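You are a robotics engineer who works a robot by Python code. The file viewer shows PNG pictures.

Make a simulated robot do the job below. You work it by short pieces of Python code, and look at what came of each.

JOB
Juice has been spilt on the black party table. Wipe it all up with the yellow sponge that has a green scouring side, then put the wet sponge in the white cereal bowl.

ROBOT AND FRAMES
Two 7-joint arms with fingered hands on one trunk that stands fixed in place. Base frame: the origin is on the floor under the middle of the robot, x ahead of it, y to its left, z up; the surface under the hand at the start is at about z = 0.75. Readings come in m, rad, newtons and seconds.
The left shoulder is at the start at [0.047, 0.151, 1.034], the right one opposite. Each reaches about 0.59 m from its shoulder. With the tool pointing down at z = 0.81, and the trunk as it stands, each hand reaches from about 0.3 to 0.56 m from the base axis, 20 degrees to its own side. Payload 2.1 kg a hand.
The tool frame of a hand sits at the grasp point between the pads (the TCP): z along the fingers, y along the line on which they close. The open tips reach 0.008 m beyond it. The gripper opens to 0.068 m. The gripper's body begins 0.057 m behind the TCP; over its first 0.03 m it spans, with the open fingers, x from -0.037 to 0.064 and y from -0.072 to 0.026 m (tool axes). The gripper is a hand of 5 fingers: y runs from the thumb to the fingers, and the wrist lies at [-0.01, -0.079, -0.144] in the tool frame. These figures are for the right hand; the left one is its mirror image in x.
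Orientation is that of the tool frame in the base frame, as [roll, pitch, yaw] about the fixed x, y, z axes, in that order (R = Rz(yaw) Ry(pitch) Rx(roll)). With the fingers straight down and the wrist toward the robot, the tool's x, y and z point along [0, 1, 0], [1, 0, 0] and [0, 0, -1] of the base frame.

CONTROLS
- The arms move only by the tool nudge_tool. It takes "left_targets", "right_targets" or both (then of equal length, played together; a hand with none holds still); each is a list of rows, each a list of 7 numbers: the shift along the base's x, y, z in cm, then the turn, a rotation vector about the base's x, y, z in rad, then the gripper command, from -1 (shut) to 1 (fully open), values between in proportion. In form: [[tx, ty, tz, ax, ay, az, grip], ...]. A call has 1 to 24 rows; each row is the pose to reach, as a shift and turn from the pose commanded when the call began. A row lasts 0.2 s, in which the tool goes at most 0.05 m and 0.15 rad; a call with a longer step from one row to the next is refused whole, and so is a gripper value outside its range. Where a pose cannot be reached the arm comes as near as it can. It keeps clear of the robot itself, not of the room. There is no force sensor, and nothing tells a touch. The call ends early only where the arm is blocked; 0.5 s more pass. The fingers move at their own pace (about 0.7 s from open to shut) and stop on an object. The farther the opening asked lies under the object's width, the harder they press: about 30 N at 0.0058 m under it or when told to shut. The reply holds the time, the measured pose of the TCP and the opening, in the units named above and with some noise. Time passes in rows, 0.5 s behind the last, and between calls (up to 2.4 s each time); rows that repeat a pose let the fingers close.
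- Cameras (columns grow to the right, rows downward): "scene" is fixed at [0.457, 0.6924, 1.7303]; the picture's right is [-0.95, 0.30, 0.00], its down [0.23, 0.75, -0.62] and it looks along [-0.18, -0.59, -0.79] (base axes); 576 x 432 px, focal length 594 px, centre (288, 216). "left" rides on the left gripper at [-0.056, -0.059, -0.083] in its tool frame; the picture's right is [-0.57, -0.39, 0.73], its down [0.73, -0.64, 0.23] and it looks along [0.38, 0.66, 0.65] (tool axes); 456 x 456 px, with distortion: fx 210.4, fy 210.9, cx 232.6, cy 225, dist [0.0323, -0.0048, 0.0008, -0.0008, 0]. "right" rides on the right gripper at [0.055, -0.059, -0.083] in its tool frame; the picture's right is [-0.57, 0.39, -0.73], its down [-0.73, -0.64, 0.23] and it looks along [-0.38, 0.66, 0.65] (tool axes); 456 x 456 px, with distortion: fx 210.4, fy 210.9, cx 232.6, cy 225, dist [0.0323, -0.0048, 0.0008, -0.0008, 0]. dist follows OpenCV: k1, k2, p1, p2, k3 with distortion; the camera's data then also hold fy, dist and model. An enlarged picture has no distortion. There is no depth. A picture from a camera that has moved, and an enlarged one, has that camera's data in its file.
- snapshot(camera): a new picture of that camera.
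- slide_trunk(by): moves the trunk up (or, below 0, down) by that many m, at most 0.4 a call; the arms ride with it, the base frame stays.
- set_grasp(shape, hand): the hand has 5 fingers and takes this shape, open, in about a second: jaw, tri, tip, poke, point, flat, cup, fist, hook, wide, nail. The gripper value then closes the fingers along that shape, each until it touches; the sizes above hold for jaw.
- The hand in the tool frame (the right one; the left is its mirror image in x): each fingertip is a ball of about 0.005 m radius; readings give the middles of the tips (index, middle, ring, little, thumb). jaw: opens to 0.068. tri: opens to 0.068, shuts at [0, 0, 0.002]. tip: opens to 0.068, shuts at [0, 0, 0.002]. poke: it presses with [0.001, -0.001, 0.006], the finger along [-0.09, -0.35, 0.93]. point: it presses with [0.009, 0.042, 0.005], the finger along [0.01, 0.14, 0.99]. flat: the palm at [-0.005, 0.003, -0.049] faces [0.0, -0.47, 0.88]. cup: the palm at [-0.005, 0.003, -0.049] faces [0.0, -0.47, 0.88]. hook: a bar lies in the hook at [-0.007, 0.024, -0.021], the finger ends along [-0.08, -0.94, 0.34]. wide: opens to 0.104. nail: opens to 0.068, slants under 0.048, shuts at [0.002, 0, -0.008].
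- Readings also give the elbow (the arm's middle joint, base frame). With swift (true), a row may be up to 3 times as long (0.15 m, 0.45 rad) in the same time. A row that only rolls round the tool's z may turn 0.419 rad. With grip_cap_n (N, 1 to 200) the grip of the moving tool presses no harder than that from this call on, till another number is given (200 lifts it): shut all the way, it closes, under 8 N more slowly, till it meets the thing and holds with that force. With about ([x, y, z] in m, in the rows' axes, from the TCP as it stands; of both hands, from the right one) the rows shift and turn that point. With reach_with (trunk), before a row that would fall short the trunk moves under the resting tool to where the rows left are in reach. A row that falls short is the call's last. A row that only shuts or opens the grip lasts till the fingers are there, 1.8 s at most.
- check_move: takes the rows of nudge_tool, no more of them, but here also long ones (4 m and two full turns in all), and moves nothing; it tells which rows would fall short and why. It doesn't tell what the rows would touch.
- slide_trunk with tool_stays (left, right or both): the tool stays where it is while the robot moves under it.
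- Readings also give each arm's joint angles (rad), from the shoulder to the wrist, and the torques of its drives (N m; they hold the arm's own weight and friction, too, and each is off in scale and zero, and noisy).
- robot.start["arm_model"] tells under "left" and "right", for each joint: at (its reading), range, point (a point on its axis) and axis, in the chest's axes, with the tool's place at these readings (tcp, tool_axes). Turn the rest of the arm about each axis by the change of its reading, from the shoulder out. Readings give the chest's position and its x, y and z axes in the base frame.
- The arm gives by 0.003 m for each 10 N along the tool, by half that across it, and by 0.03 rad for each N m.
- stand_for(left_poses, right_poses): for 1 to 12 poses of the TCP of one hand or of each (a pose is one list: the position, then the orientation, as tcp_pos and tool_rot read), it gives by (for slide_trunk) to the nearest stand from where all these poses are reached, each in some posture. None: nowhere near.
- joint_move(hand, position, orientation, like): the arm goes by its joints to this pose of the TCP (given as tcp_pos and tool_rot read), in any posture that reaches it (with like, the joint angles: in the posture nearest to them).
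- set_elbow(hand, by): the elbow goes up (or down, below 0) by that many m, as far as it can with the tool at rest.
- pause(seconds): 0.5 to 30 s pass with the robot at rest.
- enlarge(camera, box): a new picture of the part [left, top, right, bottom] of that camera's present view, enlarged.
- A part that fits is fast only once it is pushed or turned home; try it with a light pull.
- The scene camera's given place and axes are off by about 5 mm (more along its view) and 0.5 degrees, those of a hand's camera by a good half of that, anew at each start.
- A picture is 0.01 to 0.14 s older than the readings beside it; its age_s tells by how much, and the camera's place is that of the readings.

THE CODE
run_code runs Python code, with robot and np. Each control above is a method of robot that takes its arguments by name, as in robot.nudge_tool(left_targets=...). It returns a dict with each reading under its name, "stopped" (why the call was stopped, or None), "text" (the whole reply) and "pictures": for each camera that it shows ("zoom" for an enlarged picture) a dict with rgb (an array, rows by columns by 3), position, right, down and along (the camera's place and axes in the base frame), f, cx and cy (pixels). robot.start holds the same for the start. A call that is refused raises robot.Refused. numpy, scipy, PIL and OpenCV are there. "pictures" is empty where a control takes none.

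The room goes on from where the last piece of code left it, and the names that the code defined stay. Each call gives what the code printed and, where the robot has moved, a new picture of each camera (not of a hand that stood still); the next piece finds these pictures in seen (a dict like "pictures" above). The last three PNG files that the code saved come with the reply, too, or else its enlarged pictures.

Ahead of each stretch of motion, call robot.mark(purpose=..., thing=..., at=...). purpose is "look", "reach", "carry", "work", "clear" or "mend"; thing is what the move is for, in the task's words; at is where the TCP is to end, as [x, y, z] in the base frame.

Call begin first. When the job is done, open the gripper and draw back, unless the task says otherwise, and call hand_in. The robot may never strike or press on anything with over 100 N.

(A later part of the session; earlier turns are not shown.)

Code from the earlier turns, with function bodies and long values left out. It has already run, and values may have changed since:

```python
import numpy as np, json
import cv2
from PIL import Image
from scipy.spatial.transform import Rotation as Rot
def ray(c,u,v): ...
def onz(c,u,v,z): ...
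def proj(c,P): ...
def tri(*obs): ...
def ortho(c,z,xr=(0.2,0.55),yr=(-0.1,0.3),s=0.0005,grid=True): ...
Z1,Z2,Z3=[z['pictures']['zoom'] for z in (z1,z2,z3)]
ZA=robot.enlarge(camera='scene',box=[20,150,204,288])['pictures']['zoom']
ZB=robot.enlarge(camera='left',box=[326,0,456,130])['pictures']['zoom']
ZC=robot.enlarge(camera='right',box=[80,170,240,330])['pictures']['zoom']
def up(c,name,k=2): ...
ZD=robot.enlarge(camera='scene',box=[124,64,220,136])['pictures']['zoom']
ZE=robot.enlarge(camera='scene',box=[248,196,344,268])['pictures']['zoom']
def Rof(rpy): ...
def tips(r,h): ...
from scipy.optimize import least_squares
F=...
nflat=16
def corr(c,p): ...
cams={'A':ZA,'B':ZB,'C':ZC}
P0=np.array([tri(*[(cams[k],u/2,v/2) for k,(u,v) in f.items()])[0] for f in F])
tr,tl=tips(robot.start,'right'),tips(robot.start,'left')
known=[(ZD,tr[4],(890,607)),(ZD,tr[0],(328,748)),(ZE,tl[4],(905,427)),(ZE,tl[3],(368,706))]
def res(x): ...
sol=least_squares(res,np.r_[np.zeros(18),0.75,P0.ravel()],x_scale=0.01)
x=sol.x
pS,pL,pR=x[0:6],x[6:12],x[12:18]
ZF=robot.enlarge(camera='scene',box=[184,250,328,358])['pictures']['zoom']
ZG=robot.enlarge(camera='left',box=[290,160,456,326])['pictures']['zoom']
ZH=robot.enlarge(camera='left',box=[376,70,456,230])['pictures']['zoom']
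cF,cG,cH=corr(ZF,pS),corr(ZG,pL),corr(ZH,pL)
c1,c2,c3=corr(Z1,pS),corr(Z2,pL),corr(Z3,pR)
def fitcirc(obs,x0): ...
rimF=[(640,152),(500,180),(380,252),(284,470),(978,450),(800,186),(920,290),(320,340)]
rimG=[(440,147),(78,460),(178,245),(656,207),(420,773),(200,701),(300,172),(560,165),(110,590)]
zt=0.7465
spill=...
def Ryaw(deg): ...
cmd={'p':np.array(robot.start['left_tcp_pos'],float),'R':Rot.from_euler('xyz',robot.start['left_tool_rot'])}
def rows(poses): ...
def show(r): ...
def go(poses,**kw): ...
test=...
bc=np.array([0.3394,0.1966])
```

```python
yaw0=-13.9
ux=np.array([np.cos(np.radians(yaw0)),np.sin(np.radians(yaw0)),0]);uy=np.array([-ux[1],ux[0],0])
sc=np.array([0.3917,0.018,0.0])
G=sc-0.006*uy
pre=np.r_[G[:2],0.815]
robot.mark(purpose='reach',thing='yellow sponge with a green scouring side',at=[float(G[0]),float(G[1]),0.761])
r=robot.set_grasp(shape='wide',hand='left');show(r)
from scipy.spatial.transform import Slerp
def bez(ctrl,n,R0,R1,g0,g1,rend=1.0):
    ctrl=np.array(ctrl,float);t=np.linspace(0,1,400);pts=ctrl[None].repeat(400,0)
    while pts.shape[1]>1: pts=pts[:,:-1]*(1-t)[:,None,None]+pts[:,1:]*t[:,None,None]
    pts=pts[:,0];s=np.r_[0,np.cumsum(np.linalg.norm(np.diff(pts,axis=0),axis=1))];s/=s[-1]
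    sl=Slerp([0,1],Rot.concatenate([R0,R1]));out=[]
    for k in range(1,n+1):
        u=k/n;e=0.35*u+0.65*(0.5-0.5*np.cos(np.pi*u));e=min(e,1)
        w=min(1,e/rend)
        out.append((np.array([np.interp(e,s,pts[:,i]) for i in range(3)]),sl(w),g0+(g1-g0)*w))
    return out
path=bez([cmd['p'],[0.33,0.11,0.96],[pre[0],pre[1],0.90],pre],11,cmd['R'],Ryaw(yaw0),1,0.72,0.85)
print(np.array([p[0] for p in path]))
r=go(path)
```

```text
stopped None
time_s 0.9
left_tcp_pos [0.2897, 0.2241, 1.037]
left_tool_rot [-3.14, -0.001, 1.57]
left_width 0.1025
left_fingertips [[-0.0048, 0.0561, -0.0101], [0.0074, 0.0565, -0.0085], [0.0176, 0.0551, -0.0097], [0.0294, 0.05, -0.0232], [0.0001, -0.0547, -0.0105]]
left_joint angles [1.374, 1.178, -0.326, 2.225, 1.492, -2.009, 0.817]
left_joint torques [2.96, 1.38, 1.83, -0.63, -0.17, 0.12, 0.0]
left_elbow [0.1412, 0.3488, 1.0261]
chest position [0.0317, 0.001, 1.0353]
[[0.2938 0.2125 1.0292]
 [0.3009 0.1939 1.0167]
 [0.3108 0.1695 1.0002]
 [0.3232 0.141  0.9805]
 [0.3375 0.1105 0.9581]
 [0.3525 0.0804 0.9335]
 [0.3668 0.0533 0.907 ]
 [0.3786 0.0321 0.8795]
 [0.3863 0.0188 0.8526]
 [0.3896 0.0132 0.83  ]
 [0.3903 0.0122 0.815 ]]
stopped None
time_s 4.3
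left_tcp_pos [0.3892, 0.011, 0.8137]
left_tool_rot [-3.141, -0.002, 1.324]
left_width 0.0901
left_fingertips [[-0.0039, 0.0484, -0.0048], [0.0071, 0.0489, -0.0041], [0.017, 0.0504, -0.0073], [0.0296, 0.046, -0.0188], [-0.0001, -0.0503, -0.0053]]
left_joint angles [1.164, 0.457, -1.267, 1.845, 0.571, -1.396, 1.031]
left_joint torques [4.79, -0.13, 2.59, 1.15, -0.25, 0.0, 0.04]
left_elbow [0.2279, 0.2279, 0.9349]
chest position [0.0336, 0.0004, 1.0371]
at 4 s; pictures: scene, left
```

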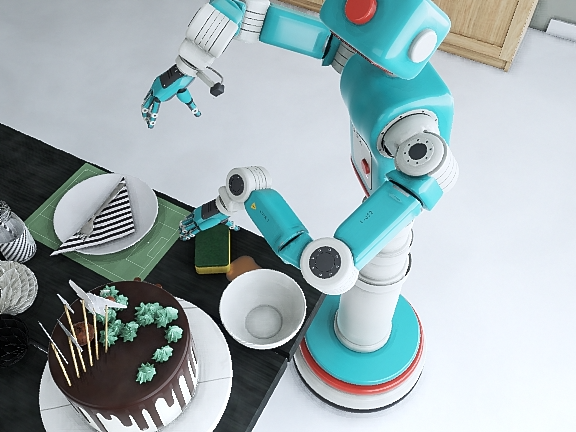

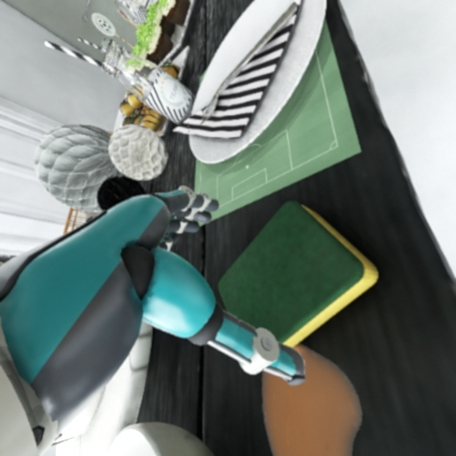

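```python
S1=dict(seen)
Rl0=Rof(robot.start['left_tool_rot'])
def corrL(c,r):
    Rn=Rof(r['left_tool_rot'])@Rl0.T
    return corr(c,np.r_[Rn@pL[:3],Rn@pL[3:]])
ZI=robot.enlarge(camera='left',box=[190,130,400,360]);cI=corrL(ZI['pictures']['zoom'],r)
def box(c0,yaw,L=0.095,W=0.0645):
    a=np.array([np.cos(np.radians(yaw)),np.sin(np.radians(yaw))]);b=np.array([-a[1],a[0]])
    return np.array([c0[:2]+i*W/2*a+j*L/2*b for i,j in((1,1),(1,-1),(-1,-1),(-1,1))])
im=cv2.resize(cI['rgb'],None,fx=2,fy=2,interpolation=cv2.INTER_CUBIC)
B=box(sc,yaw0)
for z in(0.7465,0.778):
    cv2.polylines(im,[(proj(cI,np.c_[B,[z]*4])*2).astype(np.int32)],True,(255,0,0),1)
for p in proj(cI,sol.x[19:].reshape(-1,3))*2: cv2.circle(im,tuple(int(q) for q in p),4,(255,0,0),1)
Image.fromarray(im).save('a.png')
Image.fromarray(ortho(corrL(S1['left'],r),zt,(0.25,0.47),(-0.06,0.2),0.0003)).save('o1.png')
```

```text
at 4 s; pictures: a.png, o1.png
```

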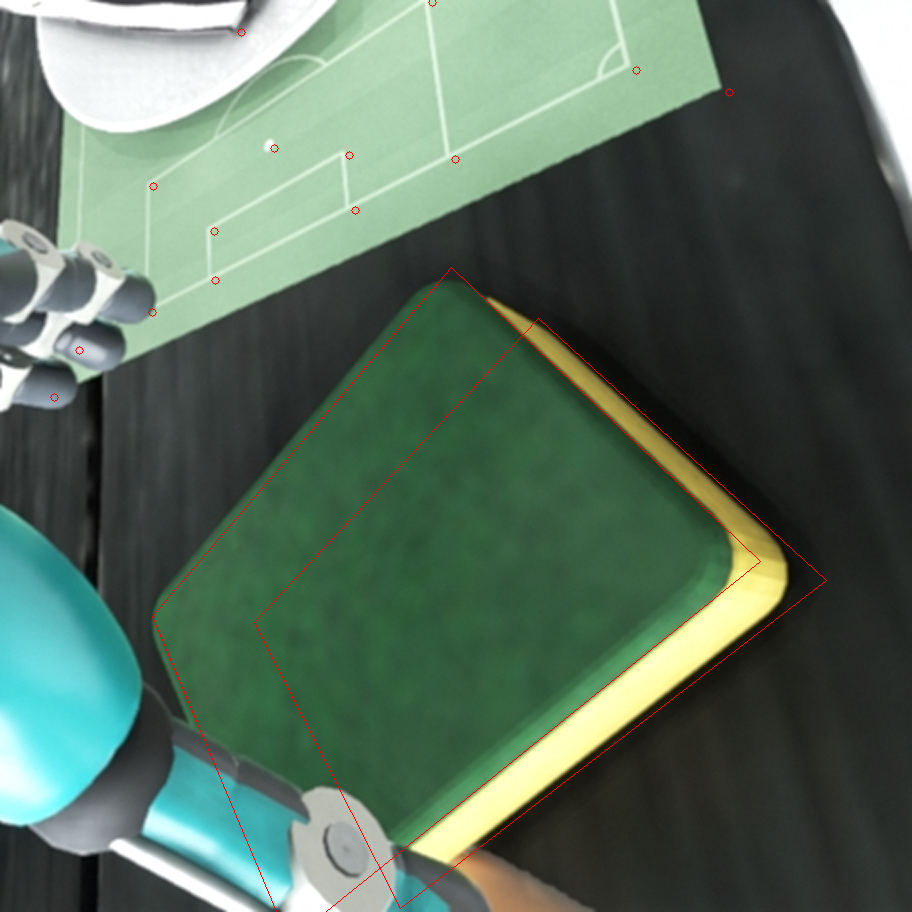

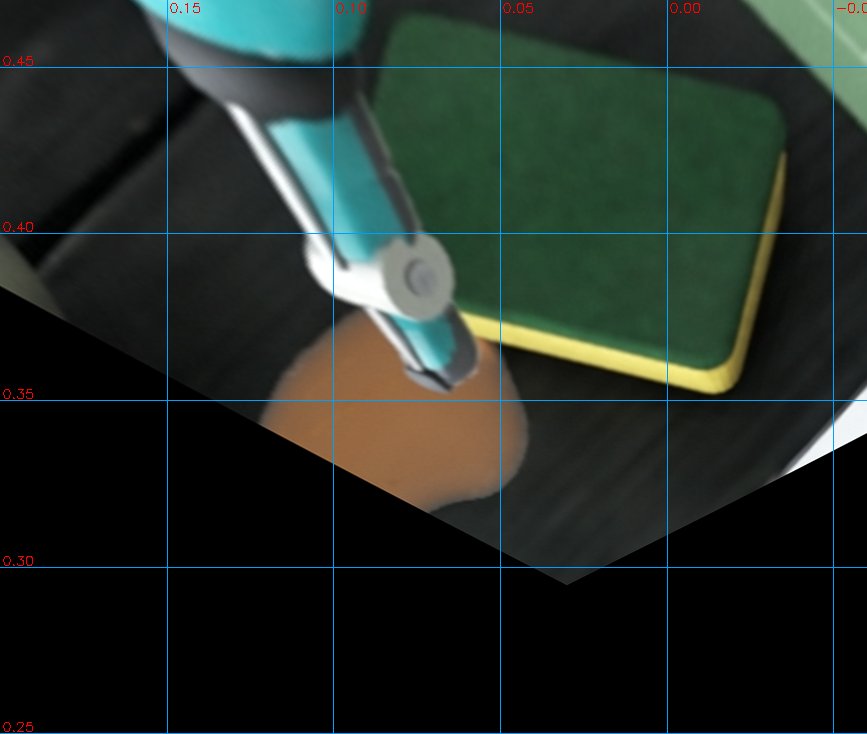

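```python
Gp=np.array([0.3918,0.0128,0.763]);Rg=Ryaw(yaw0)
robot.mark(purpose='reach',thing='yellow sponge with a green scouring side',at=list(map(float,Gp)))
p0=cmd['p'].copy()
path=[(p0+(Gp-p0)*e,Rg,g) for e,g in((0.25,.72),(0.6,.68),(0.88,.62),(1,.56))]+[(Gp,Rg,-1)]
r=go(path,grip_cap_n=20)
```

```text
stopped None
time_s 6.4
left_tcp_pos [0.3907, 0.0124, 0.763]
left_tool_rot [-3.139, -0.002, 1.324]
left_width 0.0594
left_fingertips [[-0.003, 0.0332, 0.0042], [0.0069, 0.0325, 0.0016], [0.0186, 0.032, -0.0006], [0.0282, 0.0263, -0.0079], [0.0009, -0.0403, 0.0006]]
left_joint angles [1.052, 0.44, -1.318, 1.721, 0.45, -1.244, 1.031]
left_joint torques [4.25, 0.47, 1.99, 1.31, 0.04, -0.04, 0.01]
left_elbow [0.219, 0.2213, 0.9149]
chest position [0.0336, 0.0004, 1.0371]
at 7 s; pictures: scene, left
```

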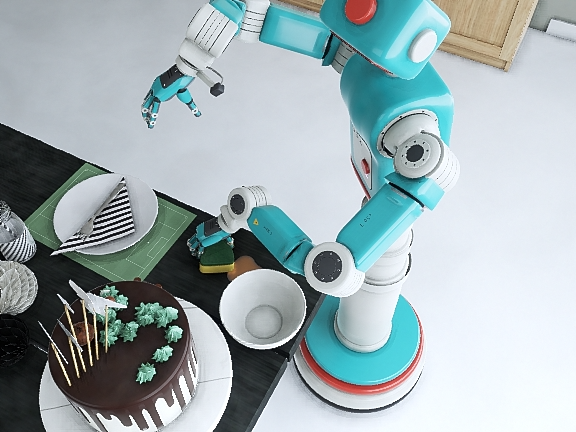

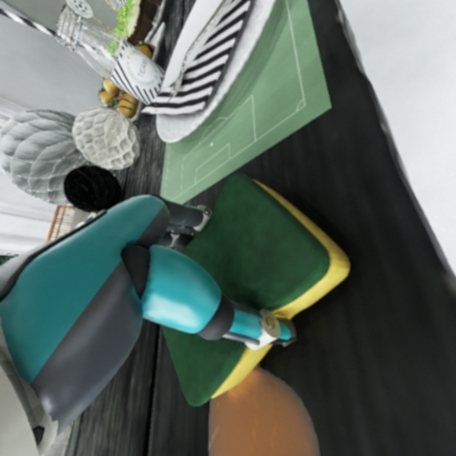

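```python
S2=dict(seen);r2=r
ZI=robot.enlarge(camera='left',box=[130,160,380,420]);cI=corrL(ZI['pictures']['zoom'],r)
im=cv2.resize(cI['rgb'],None,fx=2,fy=2,interpolation=cv2.INTER_CUBIC)
for z in(0.7475,0.779):
    cv2.polylines(im,[(proj(cI,np.c_[B,[z]*4])*2).astype(np.int32)],True,(255,0,0),1)
Image.fromarray(im).save('a.png')
cJ=corr(robot.enlarge(camera='scene',box=[176,208,272,280])['pictures']['zoom'],pS)
im=cv2.resize(cJ['rgb'],None,fx=2,fy=2,interpolation=cv2.INTER_CUBIC)
for z in(0.7465,0.778):
    cv2.polylines(im,[(proj(cJ,np.c_[B,[z]*4])*2).astype(np.int32)],True,(255,0,0),1)
Image.fromarray(im).save('b.png')
```

```text
at 11 s; pictures: a.png, b.png
```

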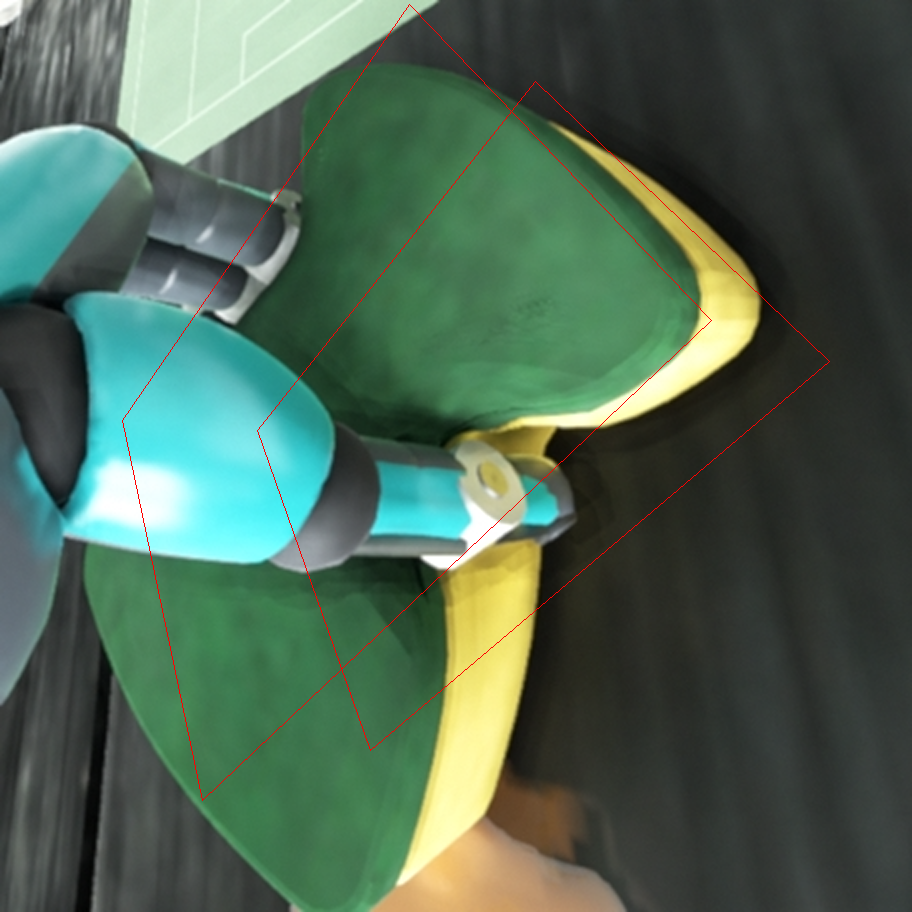

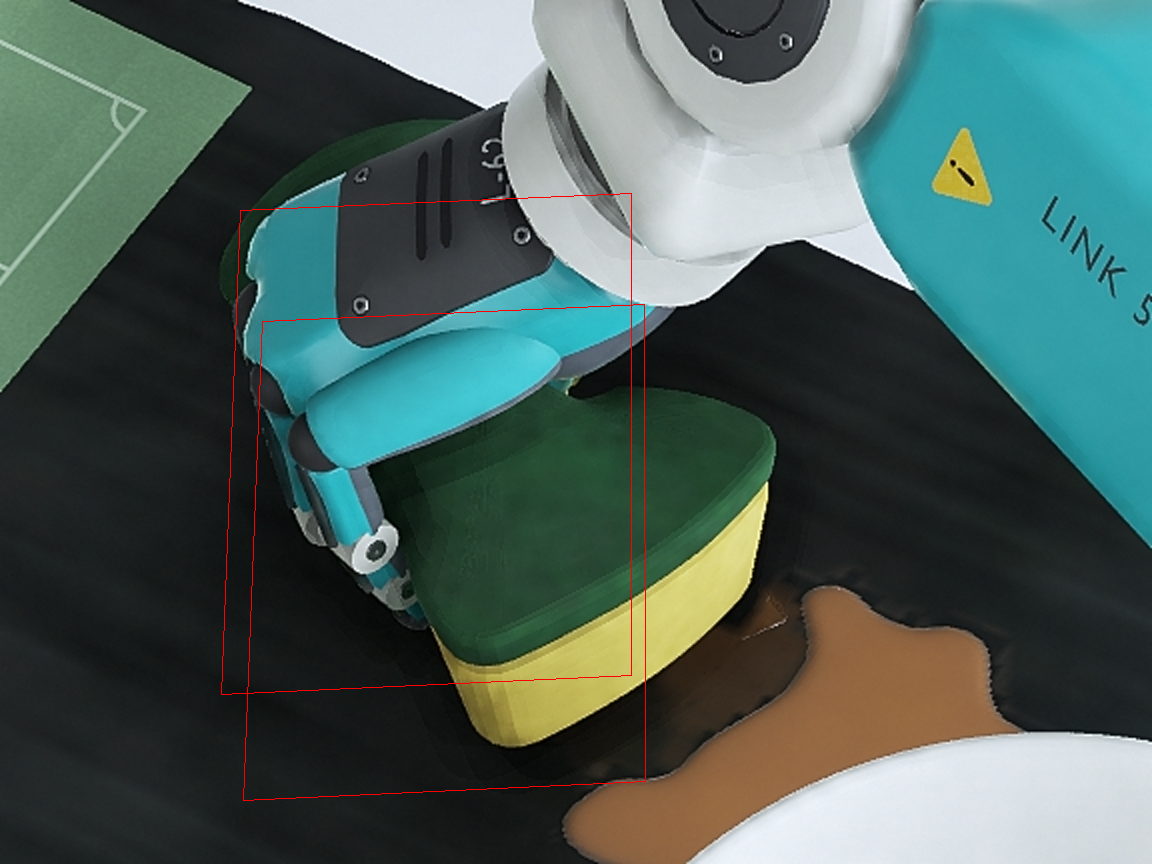

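```python
s=robot.snapshot(camera='left');print(s['text'])
s2=robot.snapshot(camera='scene')
up(s['pictures']['left'],'a.png')
```

```text
taken
at 11 s; pictures: a.png
```

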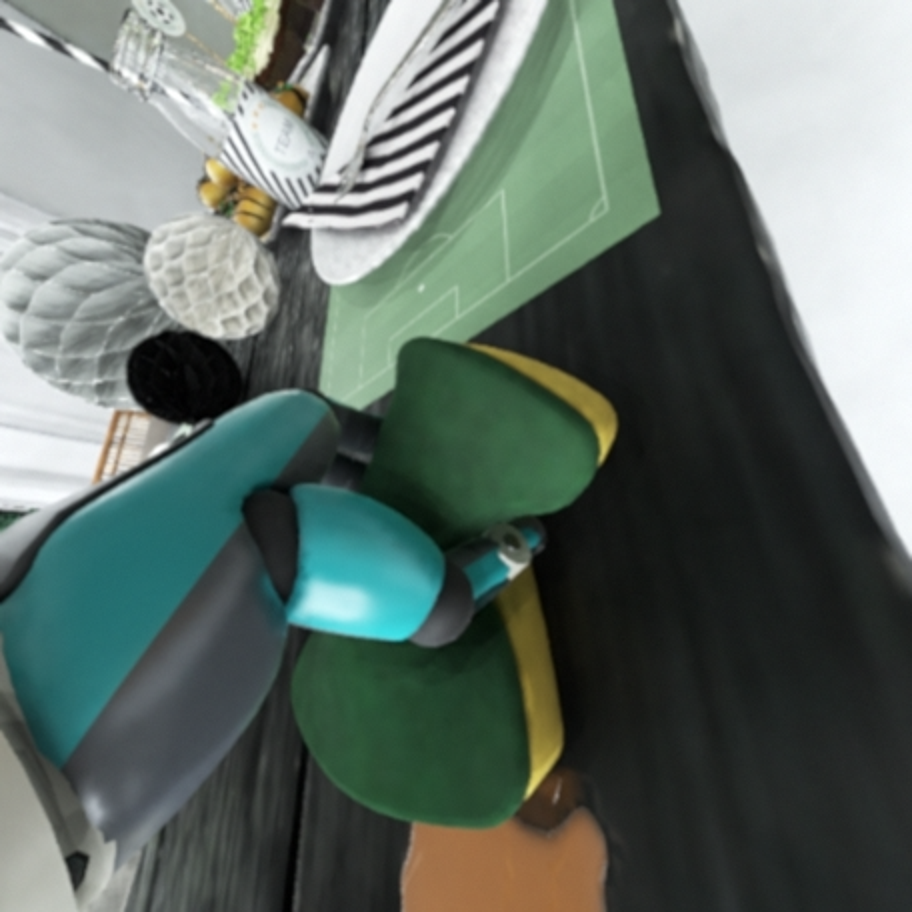

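```python
gw=lambda w: 2*w/0.104-1
robot.mark(purpose='mend',thing='yellow sponge with a green scouring side',at=list(map(float,Gp)))
r=go([(Gp,Rg,gw(0.048))])
def views(r,bl=[110,150,390,430],bs=[176,208,288,292]):
    cI=corrL(robot.enlarge(camera='left',box=bl)['pictures']['zoom'],r);up(cI,'a.png')
    cJ=corr(robot.enlarge(camera='scene',box=bs)['pictures']['zoom'],pS);up(cJ,'b.png')
    return cI,cJ
cI,cJ=views(r)
```

```text
stopped None
time_s 12.1
left_tcp_pos [0.3897, 0.0135, 0.7624]
left_tool_rot [-3.139, -0.002, 1.324]
left_width 0.0341
left_fingertips [[-0.0039, 0.0246, 0.0019], [0.007, 0.0251, 0.0019], [0.0179, 0.0269, 0.0006], [0.0281, 0.0279, -0.0077], [-0.0009, -0.02, 0.0014]]
left_joint angles [1.051, 0.438, -1.319, 1.719, 0.449, -1.243, 1.033]
left_joint torques [4.61, 0.57, 2.43, 1.06, -0.25, 0.17, 0.01]
left_elbow [0.219, 0.2213, 0.9149]
chest position [0.0334, 0.0004, 1.0371]
at 13 s; pictures: scene, left, a.png, b.png
```

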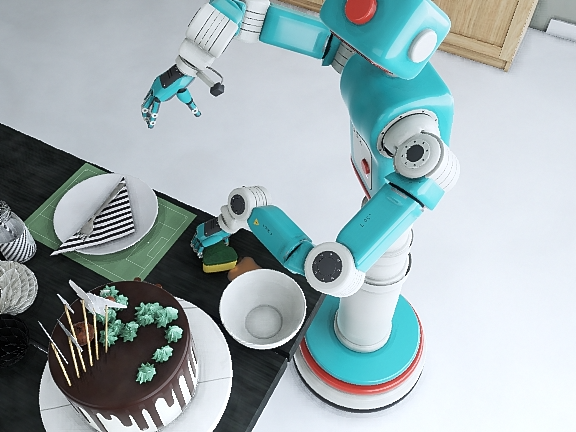

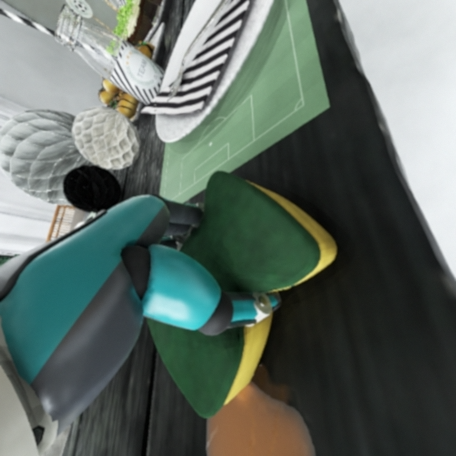

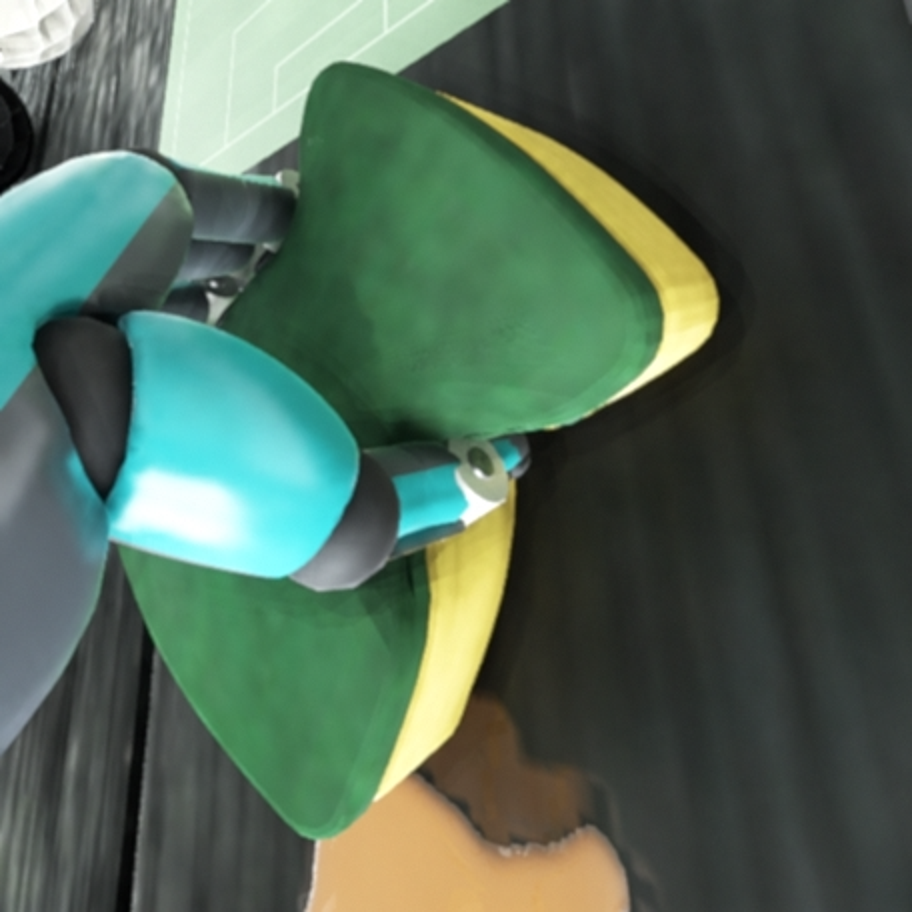

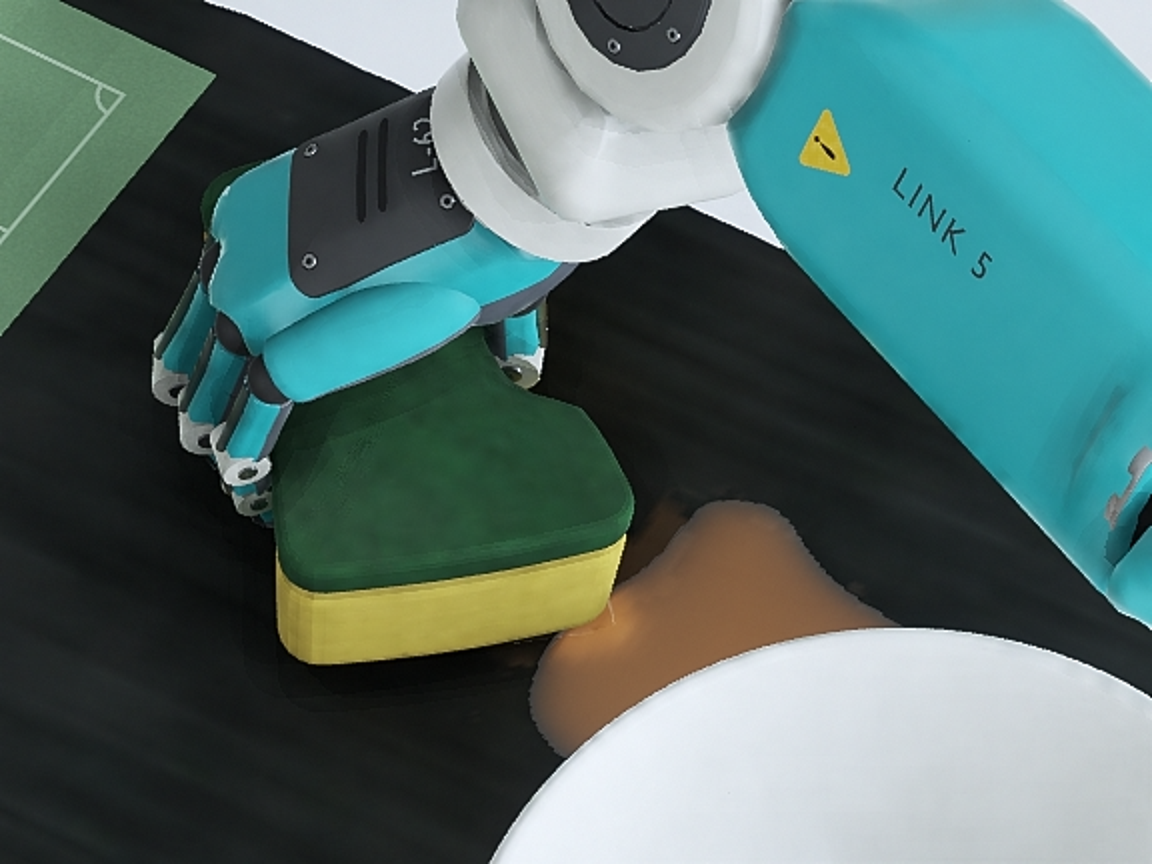

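```python
cI,cJ=views(r)
c=robot.check_move(left_targets=[[0,0,0,0,0,0,gw(0.048)]]);print(c['text'])
```

```text
every row is in reach
left fingertips at the last pose, as now bent (base frame): [[0.408, 0.005, 0.76], [0.41, 0.015, 0.761], [0.409, 0.026, 0.762], [0.414, 0.036, 0.771], [0.367, 0.016, 0.761]]
at 13 s; pictures: scene, a.png, b.png
```

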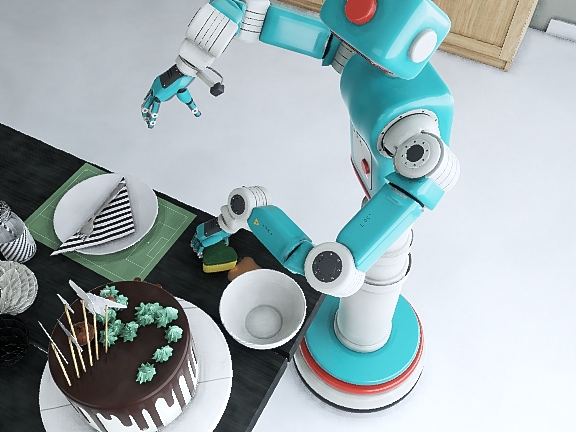

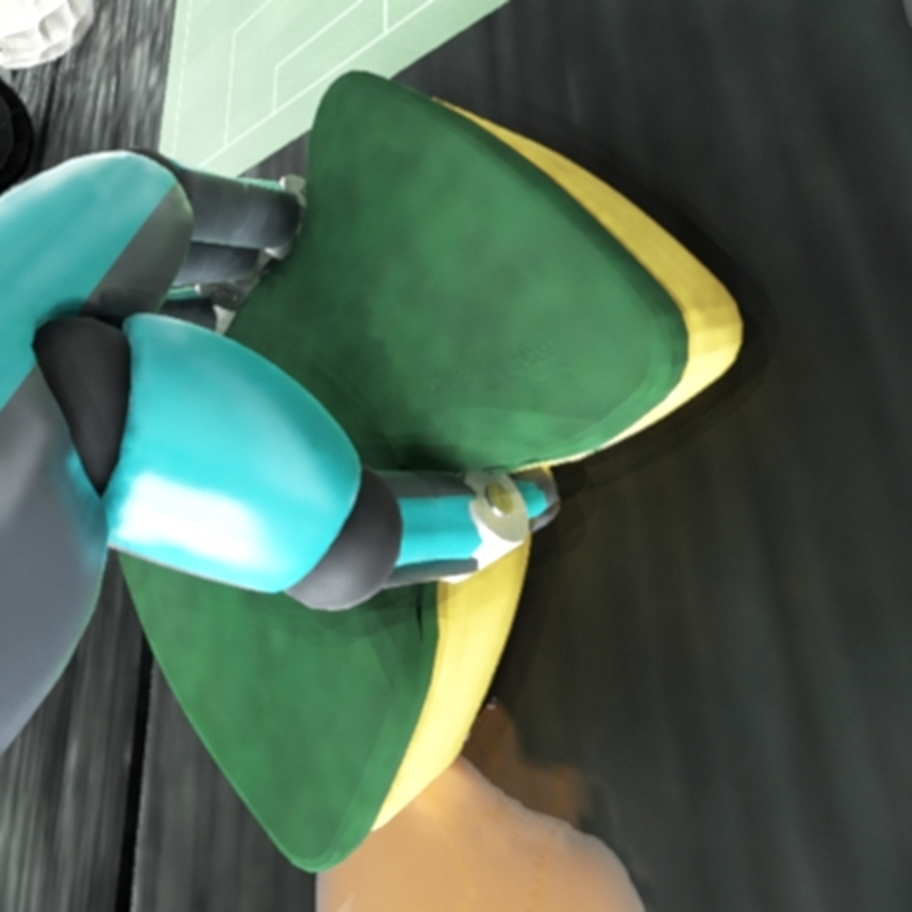

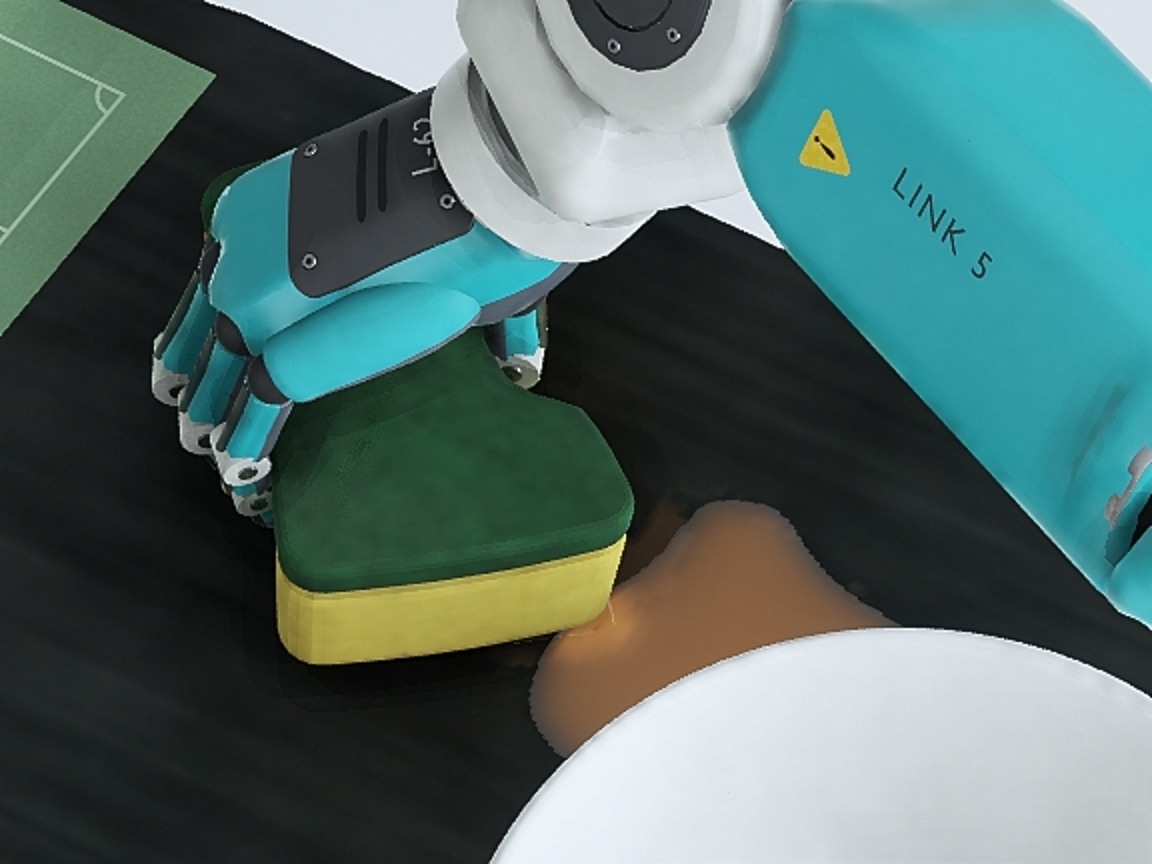

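```python
print('top near +y',tri((cJ,628/2,512/2),(cI,312/2,866/2)))
print('seam near +y',tri((cJ,624/2,536/2),(cI,372/2,830/2)))
print('bottom near +y',tri((cJ,606/2,612/2),(cI,458/2,758/2)))
print('top far -y',tri((cJ,210/2,180/2),(cI,345/2,74/2)))
for z in (0.7475,0.752,0.756):
    print(z,[onz(cJ,u/2,v/2,z)[:2] for u,v in((285,650),(315,664),(460,648),(595,624))],[onz(cI,u/2,v/2,z)[:2] for u,v in((740,340),(600,450),(520,610),(458,758))])
Image.fromarray(ortho(cJ,0.78,(0.25,0.47),(-0.06,0.2),0.0003)).save('o1.png')
Image.fromarray(ortho(cI,0.78,(0.25,0.47),(-0.06,0.2),0.0003)).save('o2.png')
```

```text
top near +y (array([0.3541, 0.0622, 0.7785]), [np.float64(0.0012321734325924003), np.float64(0.0012321734325923769)])
seam near +y (array([0.3549, 0.0608, 0.7687]), [np.float64(0.001028254334118487), np.float64(0.0010282543341185826)])
bottom near +y (array([0.3601, 0.0617, 0.7461]), [np.float64(0.0010330446347645418), np.float64(0.0010330446347645299)])
top far -y (array([ 0.4117, -0.0272,  0.7902]), [np.float64(0.0005678255199528755), np.float64(0.0005678255199529579)])
0.7475 [array([0.4191, 0.0534]), array([0.4144, 0.0581]), array([0.3876, 0.0626]), array([0.3619, 0.065 ])] [array([ 0.3597, -0.0208]), array([0.3681, 0.0047]), array([0.3651, 0.0337]), array([0.3605, 0.0601])]
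0.752 [array([0.4193, 0.0563]), array([0.4146, 0.061 ]), array([0.3879, 0.0655]), array([0.3624, 0.0678])] [array([ 0.3578, -0.0212]), array([0.3659, 0.0031]), array([0.363 , 0.0308]), array([0.3586, 0.056 ])]
0.756 [array([0.4194, 0.0589]), array([0.4148, 0.0635]), array([0.3881, 0.0681]), array([0.3627, 0.0703])] [array([ 0.3562, -0.0216]), array([0.3639, 0.0017]), array([0.3611, 0.0283]), array([0.3569, 0.0524])]
at 13 s; pictures: o1.png, o2.png
```

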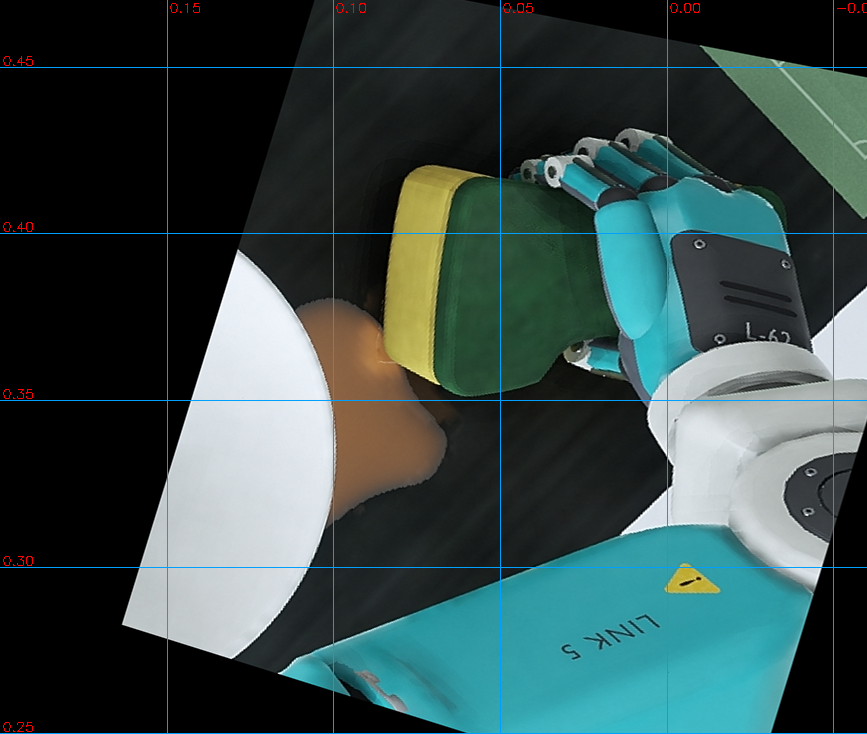

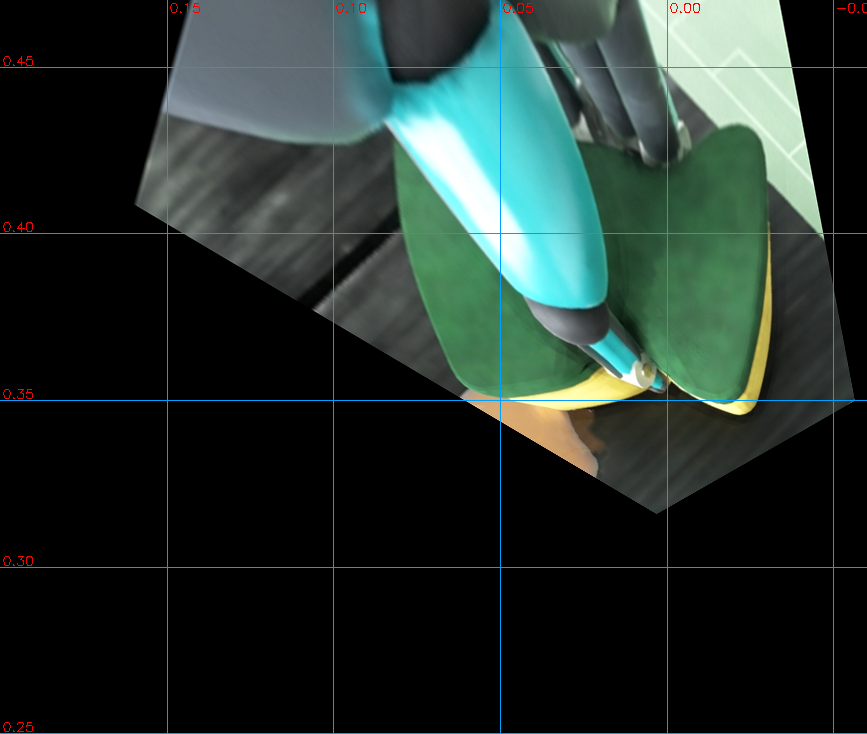

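```python
Gp2=np.array([0.3895,0.0128,0.765]);Rg2=Ryaw(-11)
robot.mark(purpose='mend',thing='yellow sponge with a green scouring side',at=list(map(float,Gp2)))
r=go([(Gp,Rg,gw(0.076)),(Gp2,Rg2,gw(0.076)),(Gp2,Rg2,gw(0.066)),(Gp2,Rg2,gw(0.056)),(Gp2,Rg2,gw(0.048))],grip_cap_n=8)
```

```text
stopped None
time_s 15.4
left_tcp_pos [0.3895, 0.0127, 0.7642]
left_tool_rot [3.14, 0.0, 1.378]
left_width 0.0525
left_fingertips [[-0.0043, 0.0295, 0.0025], [0.0073, 0.0309, 0.0017], [0.0183, 0.0286, -0.0001], [0.0284, 0.0289, -0.0082], [-0.0012, -0.0322, 0.0014]]
left_joint angles [1.042, 0.428, -1.311, 1.735, 0.417, -1.29, 1.086]
left_joint torques [4.97, 0.23, 2.37, 1.2, -0.1, 0.02, 0.01]
left_elbow [0.2169, 0.2218, 0.9127]
chest position [0.0335, 0.0004, 1.0371]
at 16 s; pictures: scene, left
```

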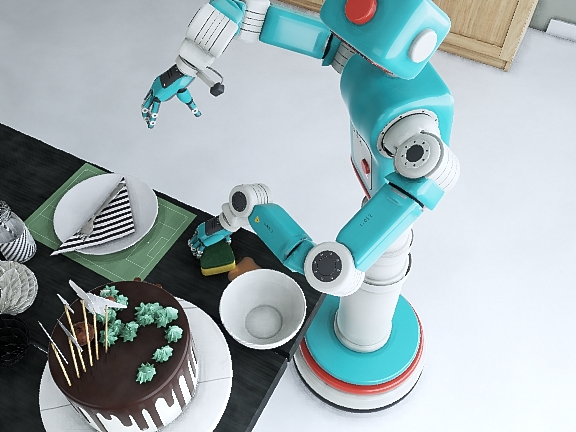

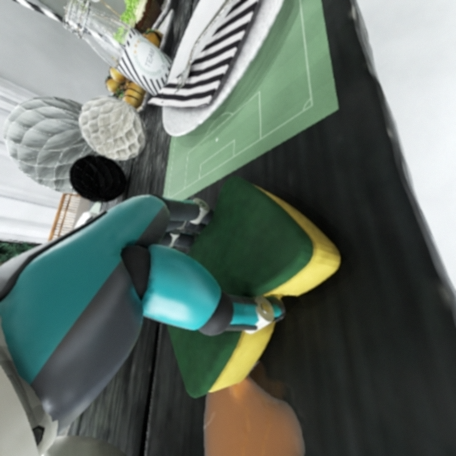

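```python
cI,cJ=views(r)
```

```text
at 16 s; pictures: a.png, b.png
```

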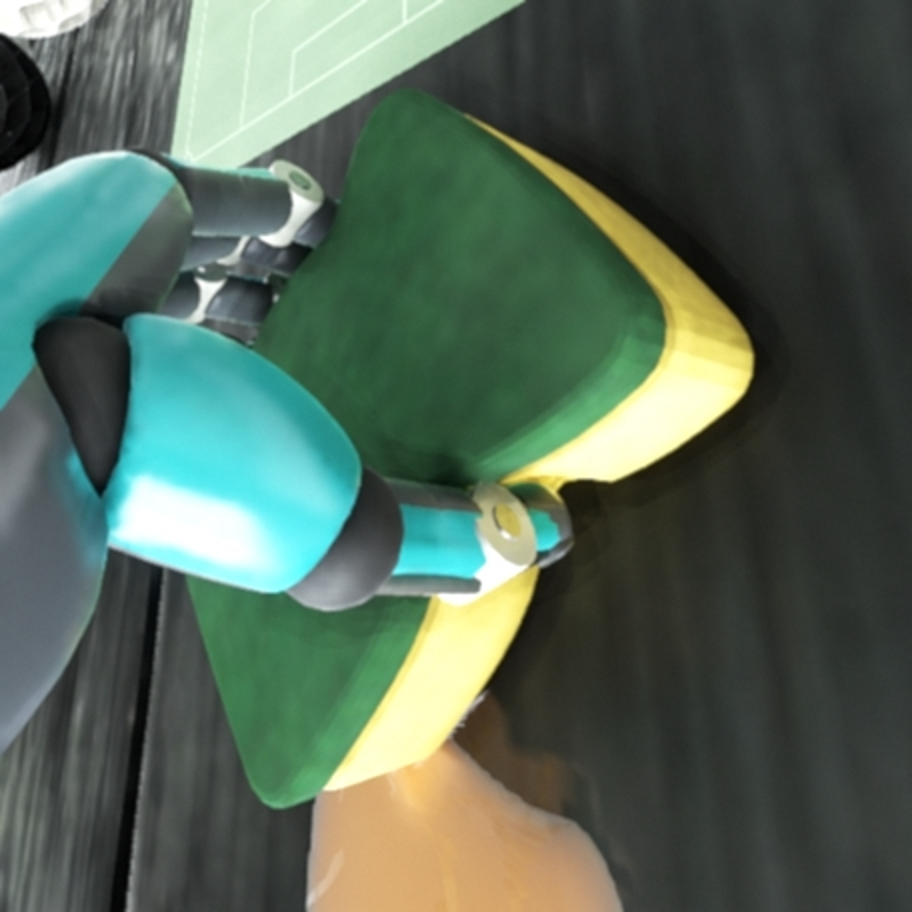

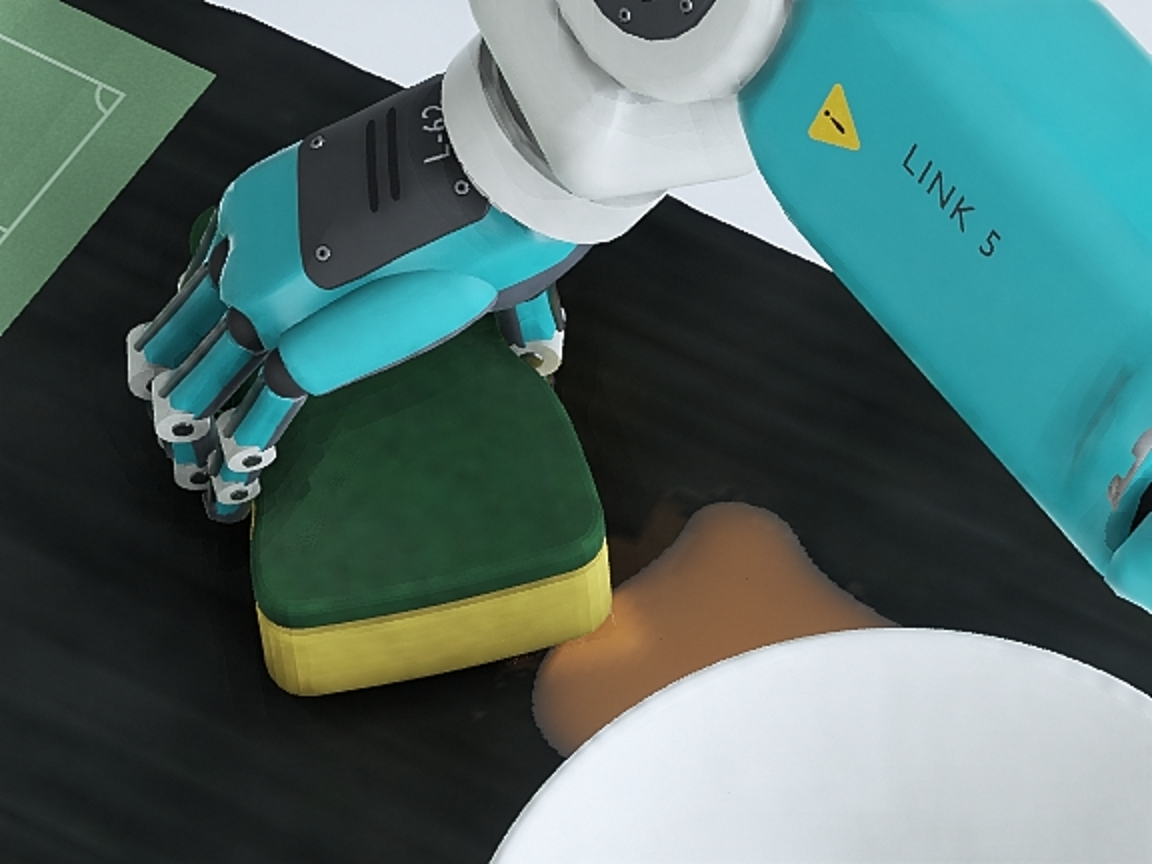

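```python
print('top near +y',tri((cJ,598/2,535/2),(cI,275/2,803/2)))
print('seam near +y',tri((cJ,604/2,552/2),(cI,326/2,790/2)))
print('bottom near +y',tri((cJ,608/2,625/2),(cI,425/2,760/2)))
print('top far -y',tri((cJ,200/2,218/2),(cI,405/2,92/2)))
for z in (0.7475,):
    print(z,[onz(cJ,u/2,v/2,z)[:2] for u,v in((270,678),(305,696),(460,668),(600,632))],[onz(cI,u/2,v/2,z)[:2] for u,v in((752,375),(610,480),(520,630),(425,760))])
Image.fromarray(ortho(cJ,0.779,(0.25,0.47),(-0.06,0.2),0.0003)).save('o1.png')
Image.fromarray(ortho(cI,0.779,(0.25,0.47),(-0.06,0.2),0.0003)).save('o2.png')
```

```text
top near +y (array([0.3606, 0.0664, 0.7798]), [np.float64(0.000980154246280324), np.float64(0.0009801542462803683)])
seam near +y (array([0.3597, 0.0652, 0.7719]), [np.float64(0.0009609890839188477), np.float64(0.0009609890839187968)])
bottom near +y (array([0.3604, 0.067 , 0.7496]), [np.float64(0.0005918551724987834), np.float64(0.0005918551724989397)])
top far -y (array([ 0.415 , -0.0264,  0.7801]), [np.float64(0.0005712451553349325), np.float64(0.0005712451553349404)])
0.7475 [array([0.4232, 0.0586]), array([0.4178, 0.0644]), array([0.3886, 0.067 ]), array([0.3615, 0.067 ])] [array([ 0.3572, -0.018 ]), array([0.3646, 0.008 ]), array([0.362 , 0.0375]), array([0.3619, 0.069 ])]
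at 16 s; pictures: o1.png, o2.png
```

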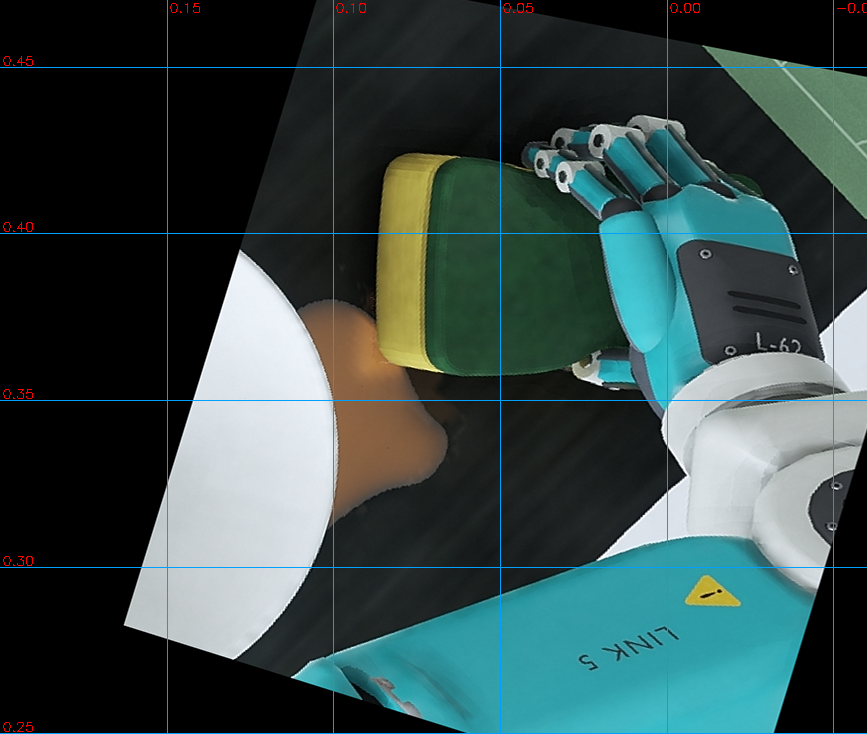

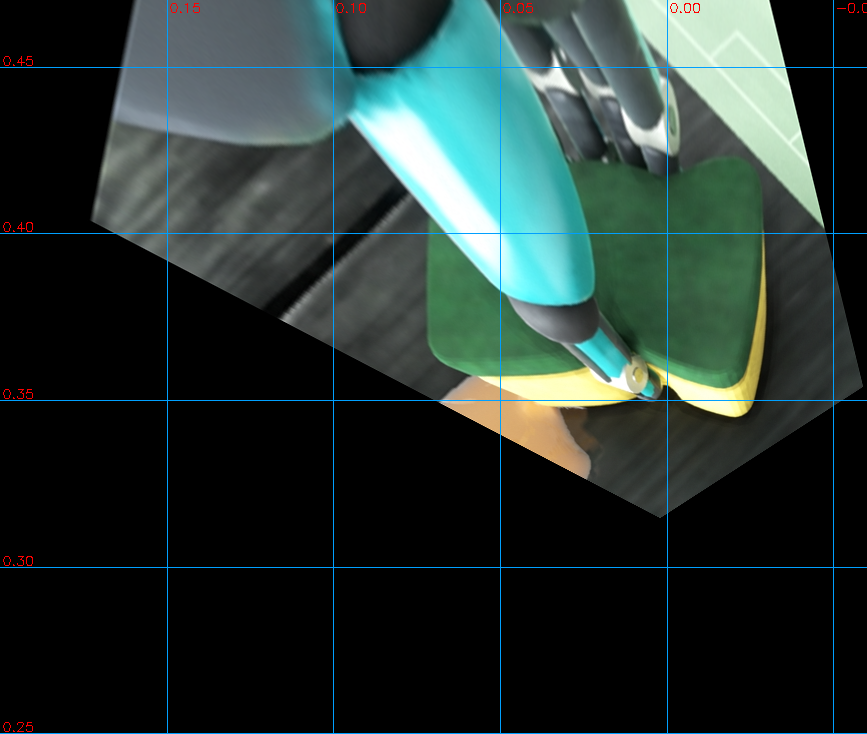

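```python
from scipy.interpolate import PchipInterpolator
def spline(keys,R,g):
    # keys: (row index, x, y, z); index 0 is the present pose
    k=np.array([[0,*cmd['p']]]+keys,float);f=PchipInterpolator(k[:,0],k[:,1:])
    return [(f(i),R,g) for i in range(1,int(k[-1,0])+1)]
gH=gw(0.048);zw=0.7615
path=spline([[2,0.396,0.030,zw+0.001],[5,0.398,0.064,zw],[7,0.389,0.072,zw],[22,0.320,0.072,zw],[24,0.314,0.071,zw]],Rg2,gH)
robot.mark(purpose='work',thing='spilt juice',at=[0.314,0.071,zw])
r=go(path)
cI,cJ=views(r)
```

```text
stopped None
time_s 20.8
left_tcp_pos [0.3131, 0.0704, 0.762]
left_tool_rot [3.14, 0.0, 1.378]
left_width 0.046
left_fingertips [[-0.0043, 0.028, 0.0011], [0.0081, 0.0287, 0.0027], [0.0186, 0.0238, 0.0004], [0.0282, 0.0234, -0.0074], [-0.0007, -0.0293, 0.002]]
left_joint angles [0.881, 0.789, -1.335, 2.232, 0.304, -1.368, 1.215]
left_joint torques [3.11, 0.77, 1.96, 1.2, -0.05, 0.01, 0.02]
left_elbow [0.1705, 0.2892, 0.9148]
chest position [0.0325, 0.0011, 1.0349]
at 21 s; pictures: scene, left, a.png, b.png
```

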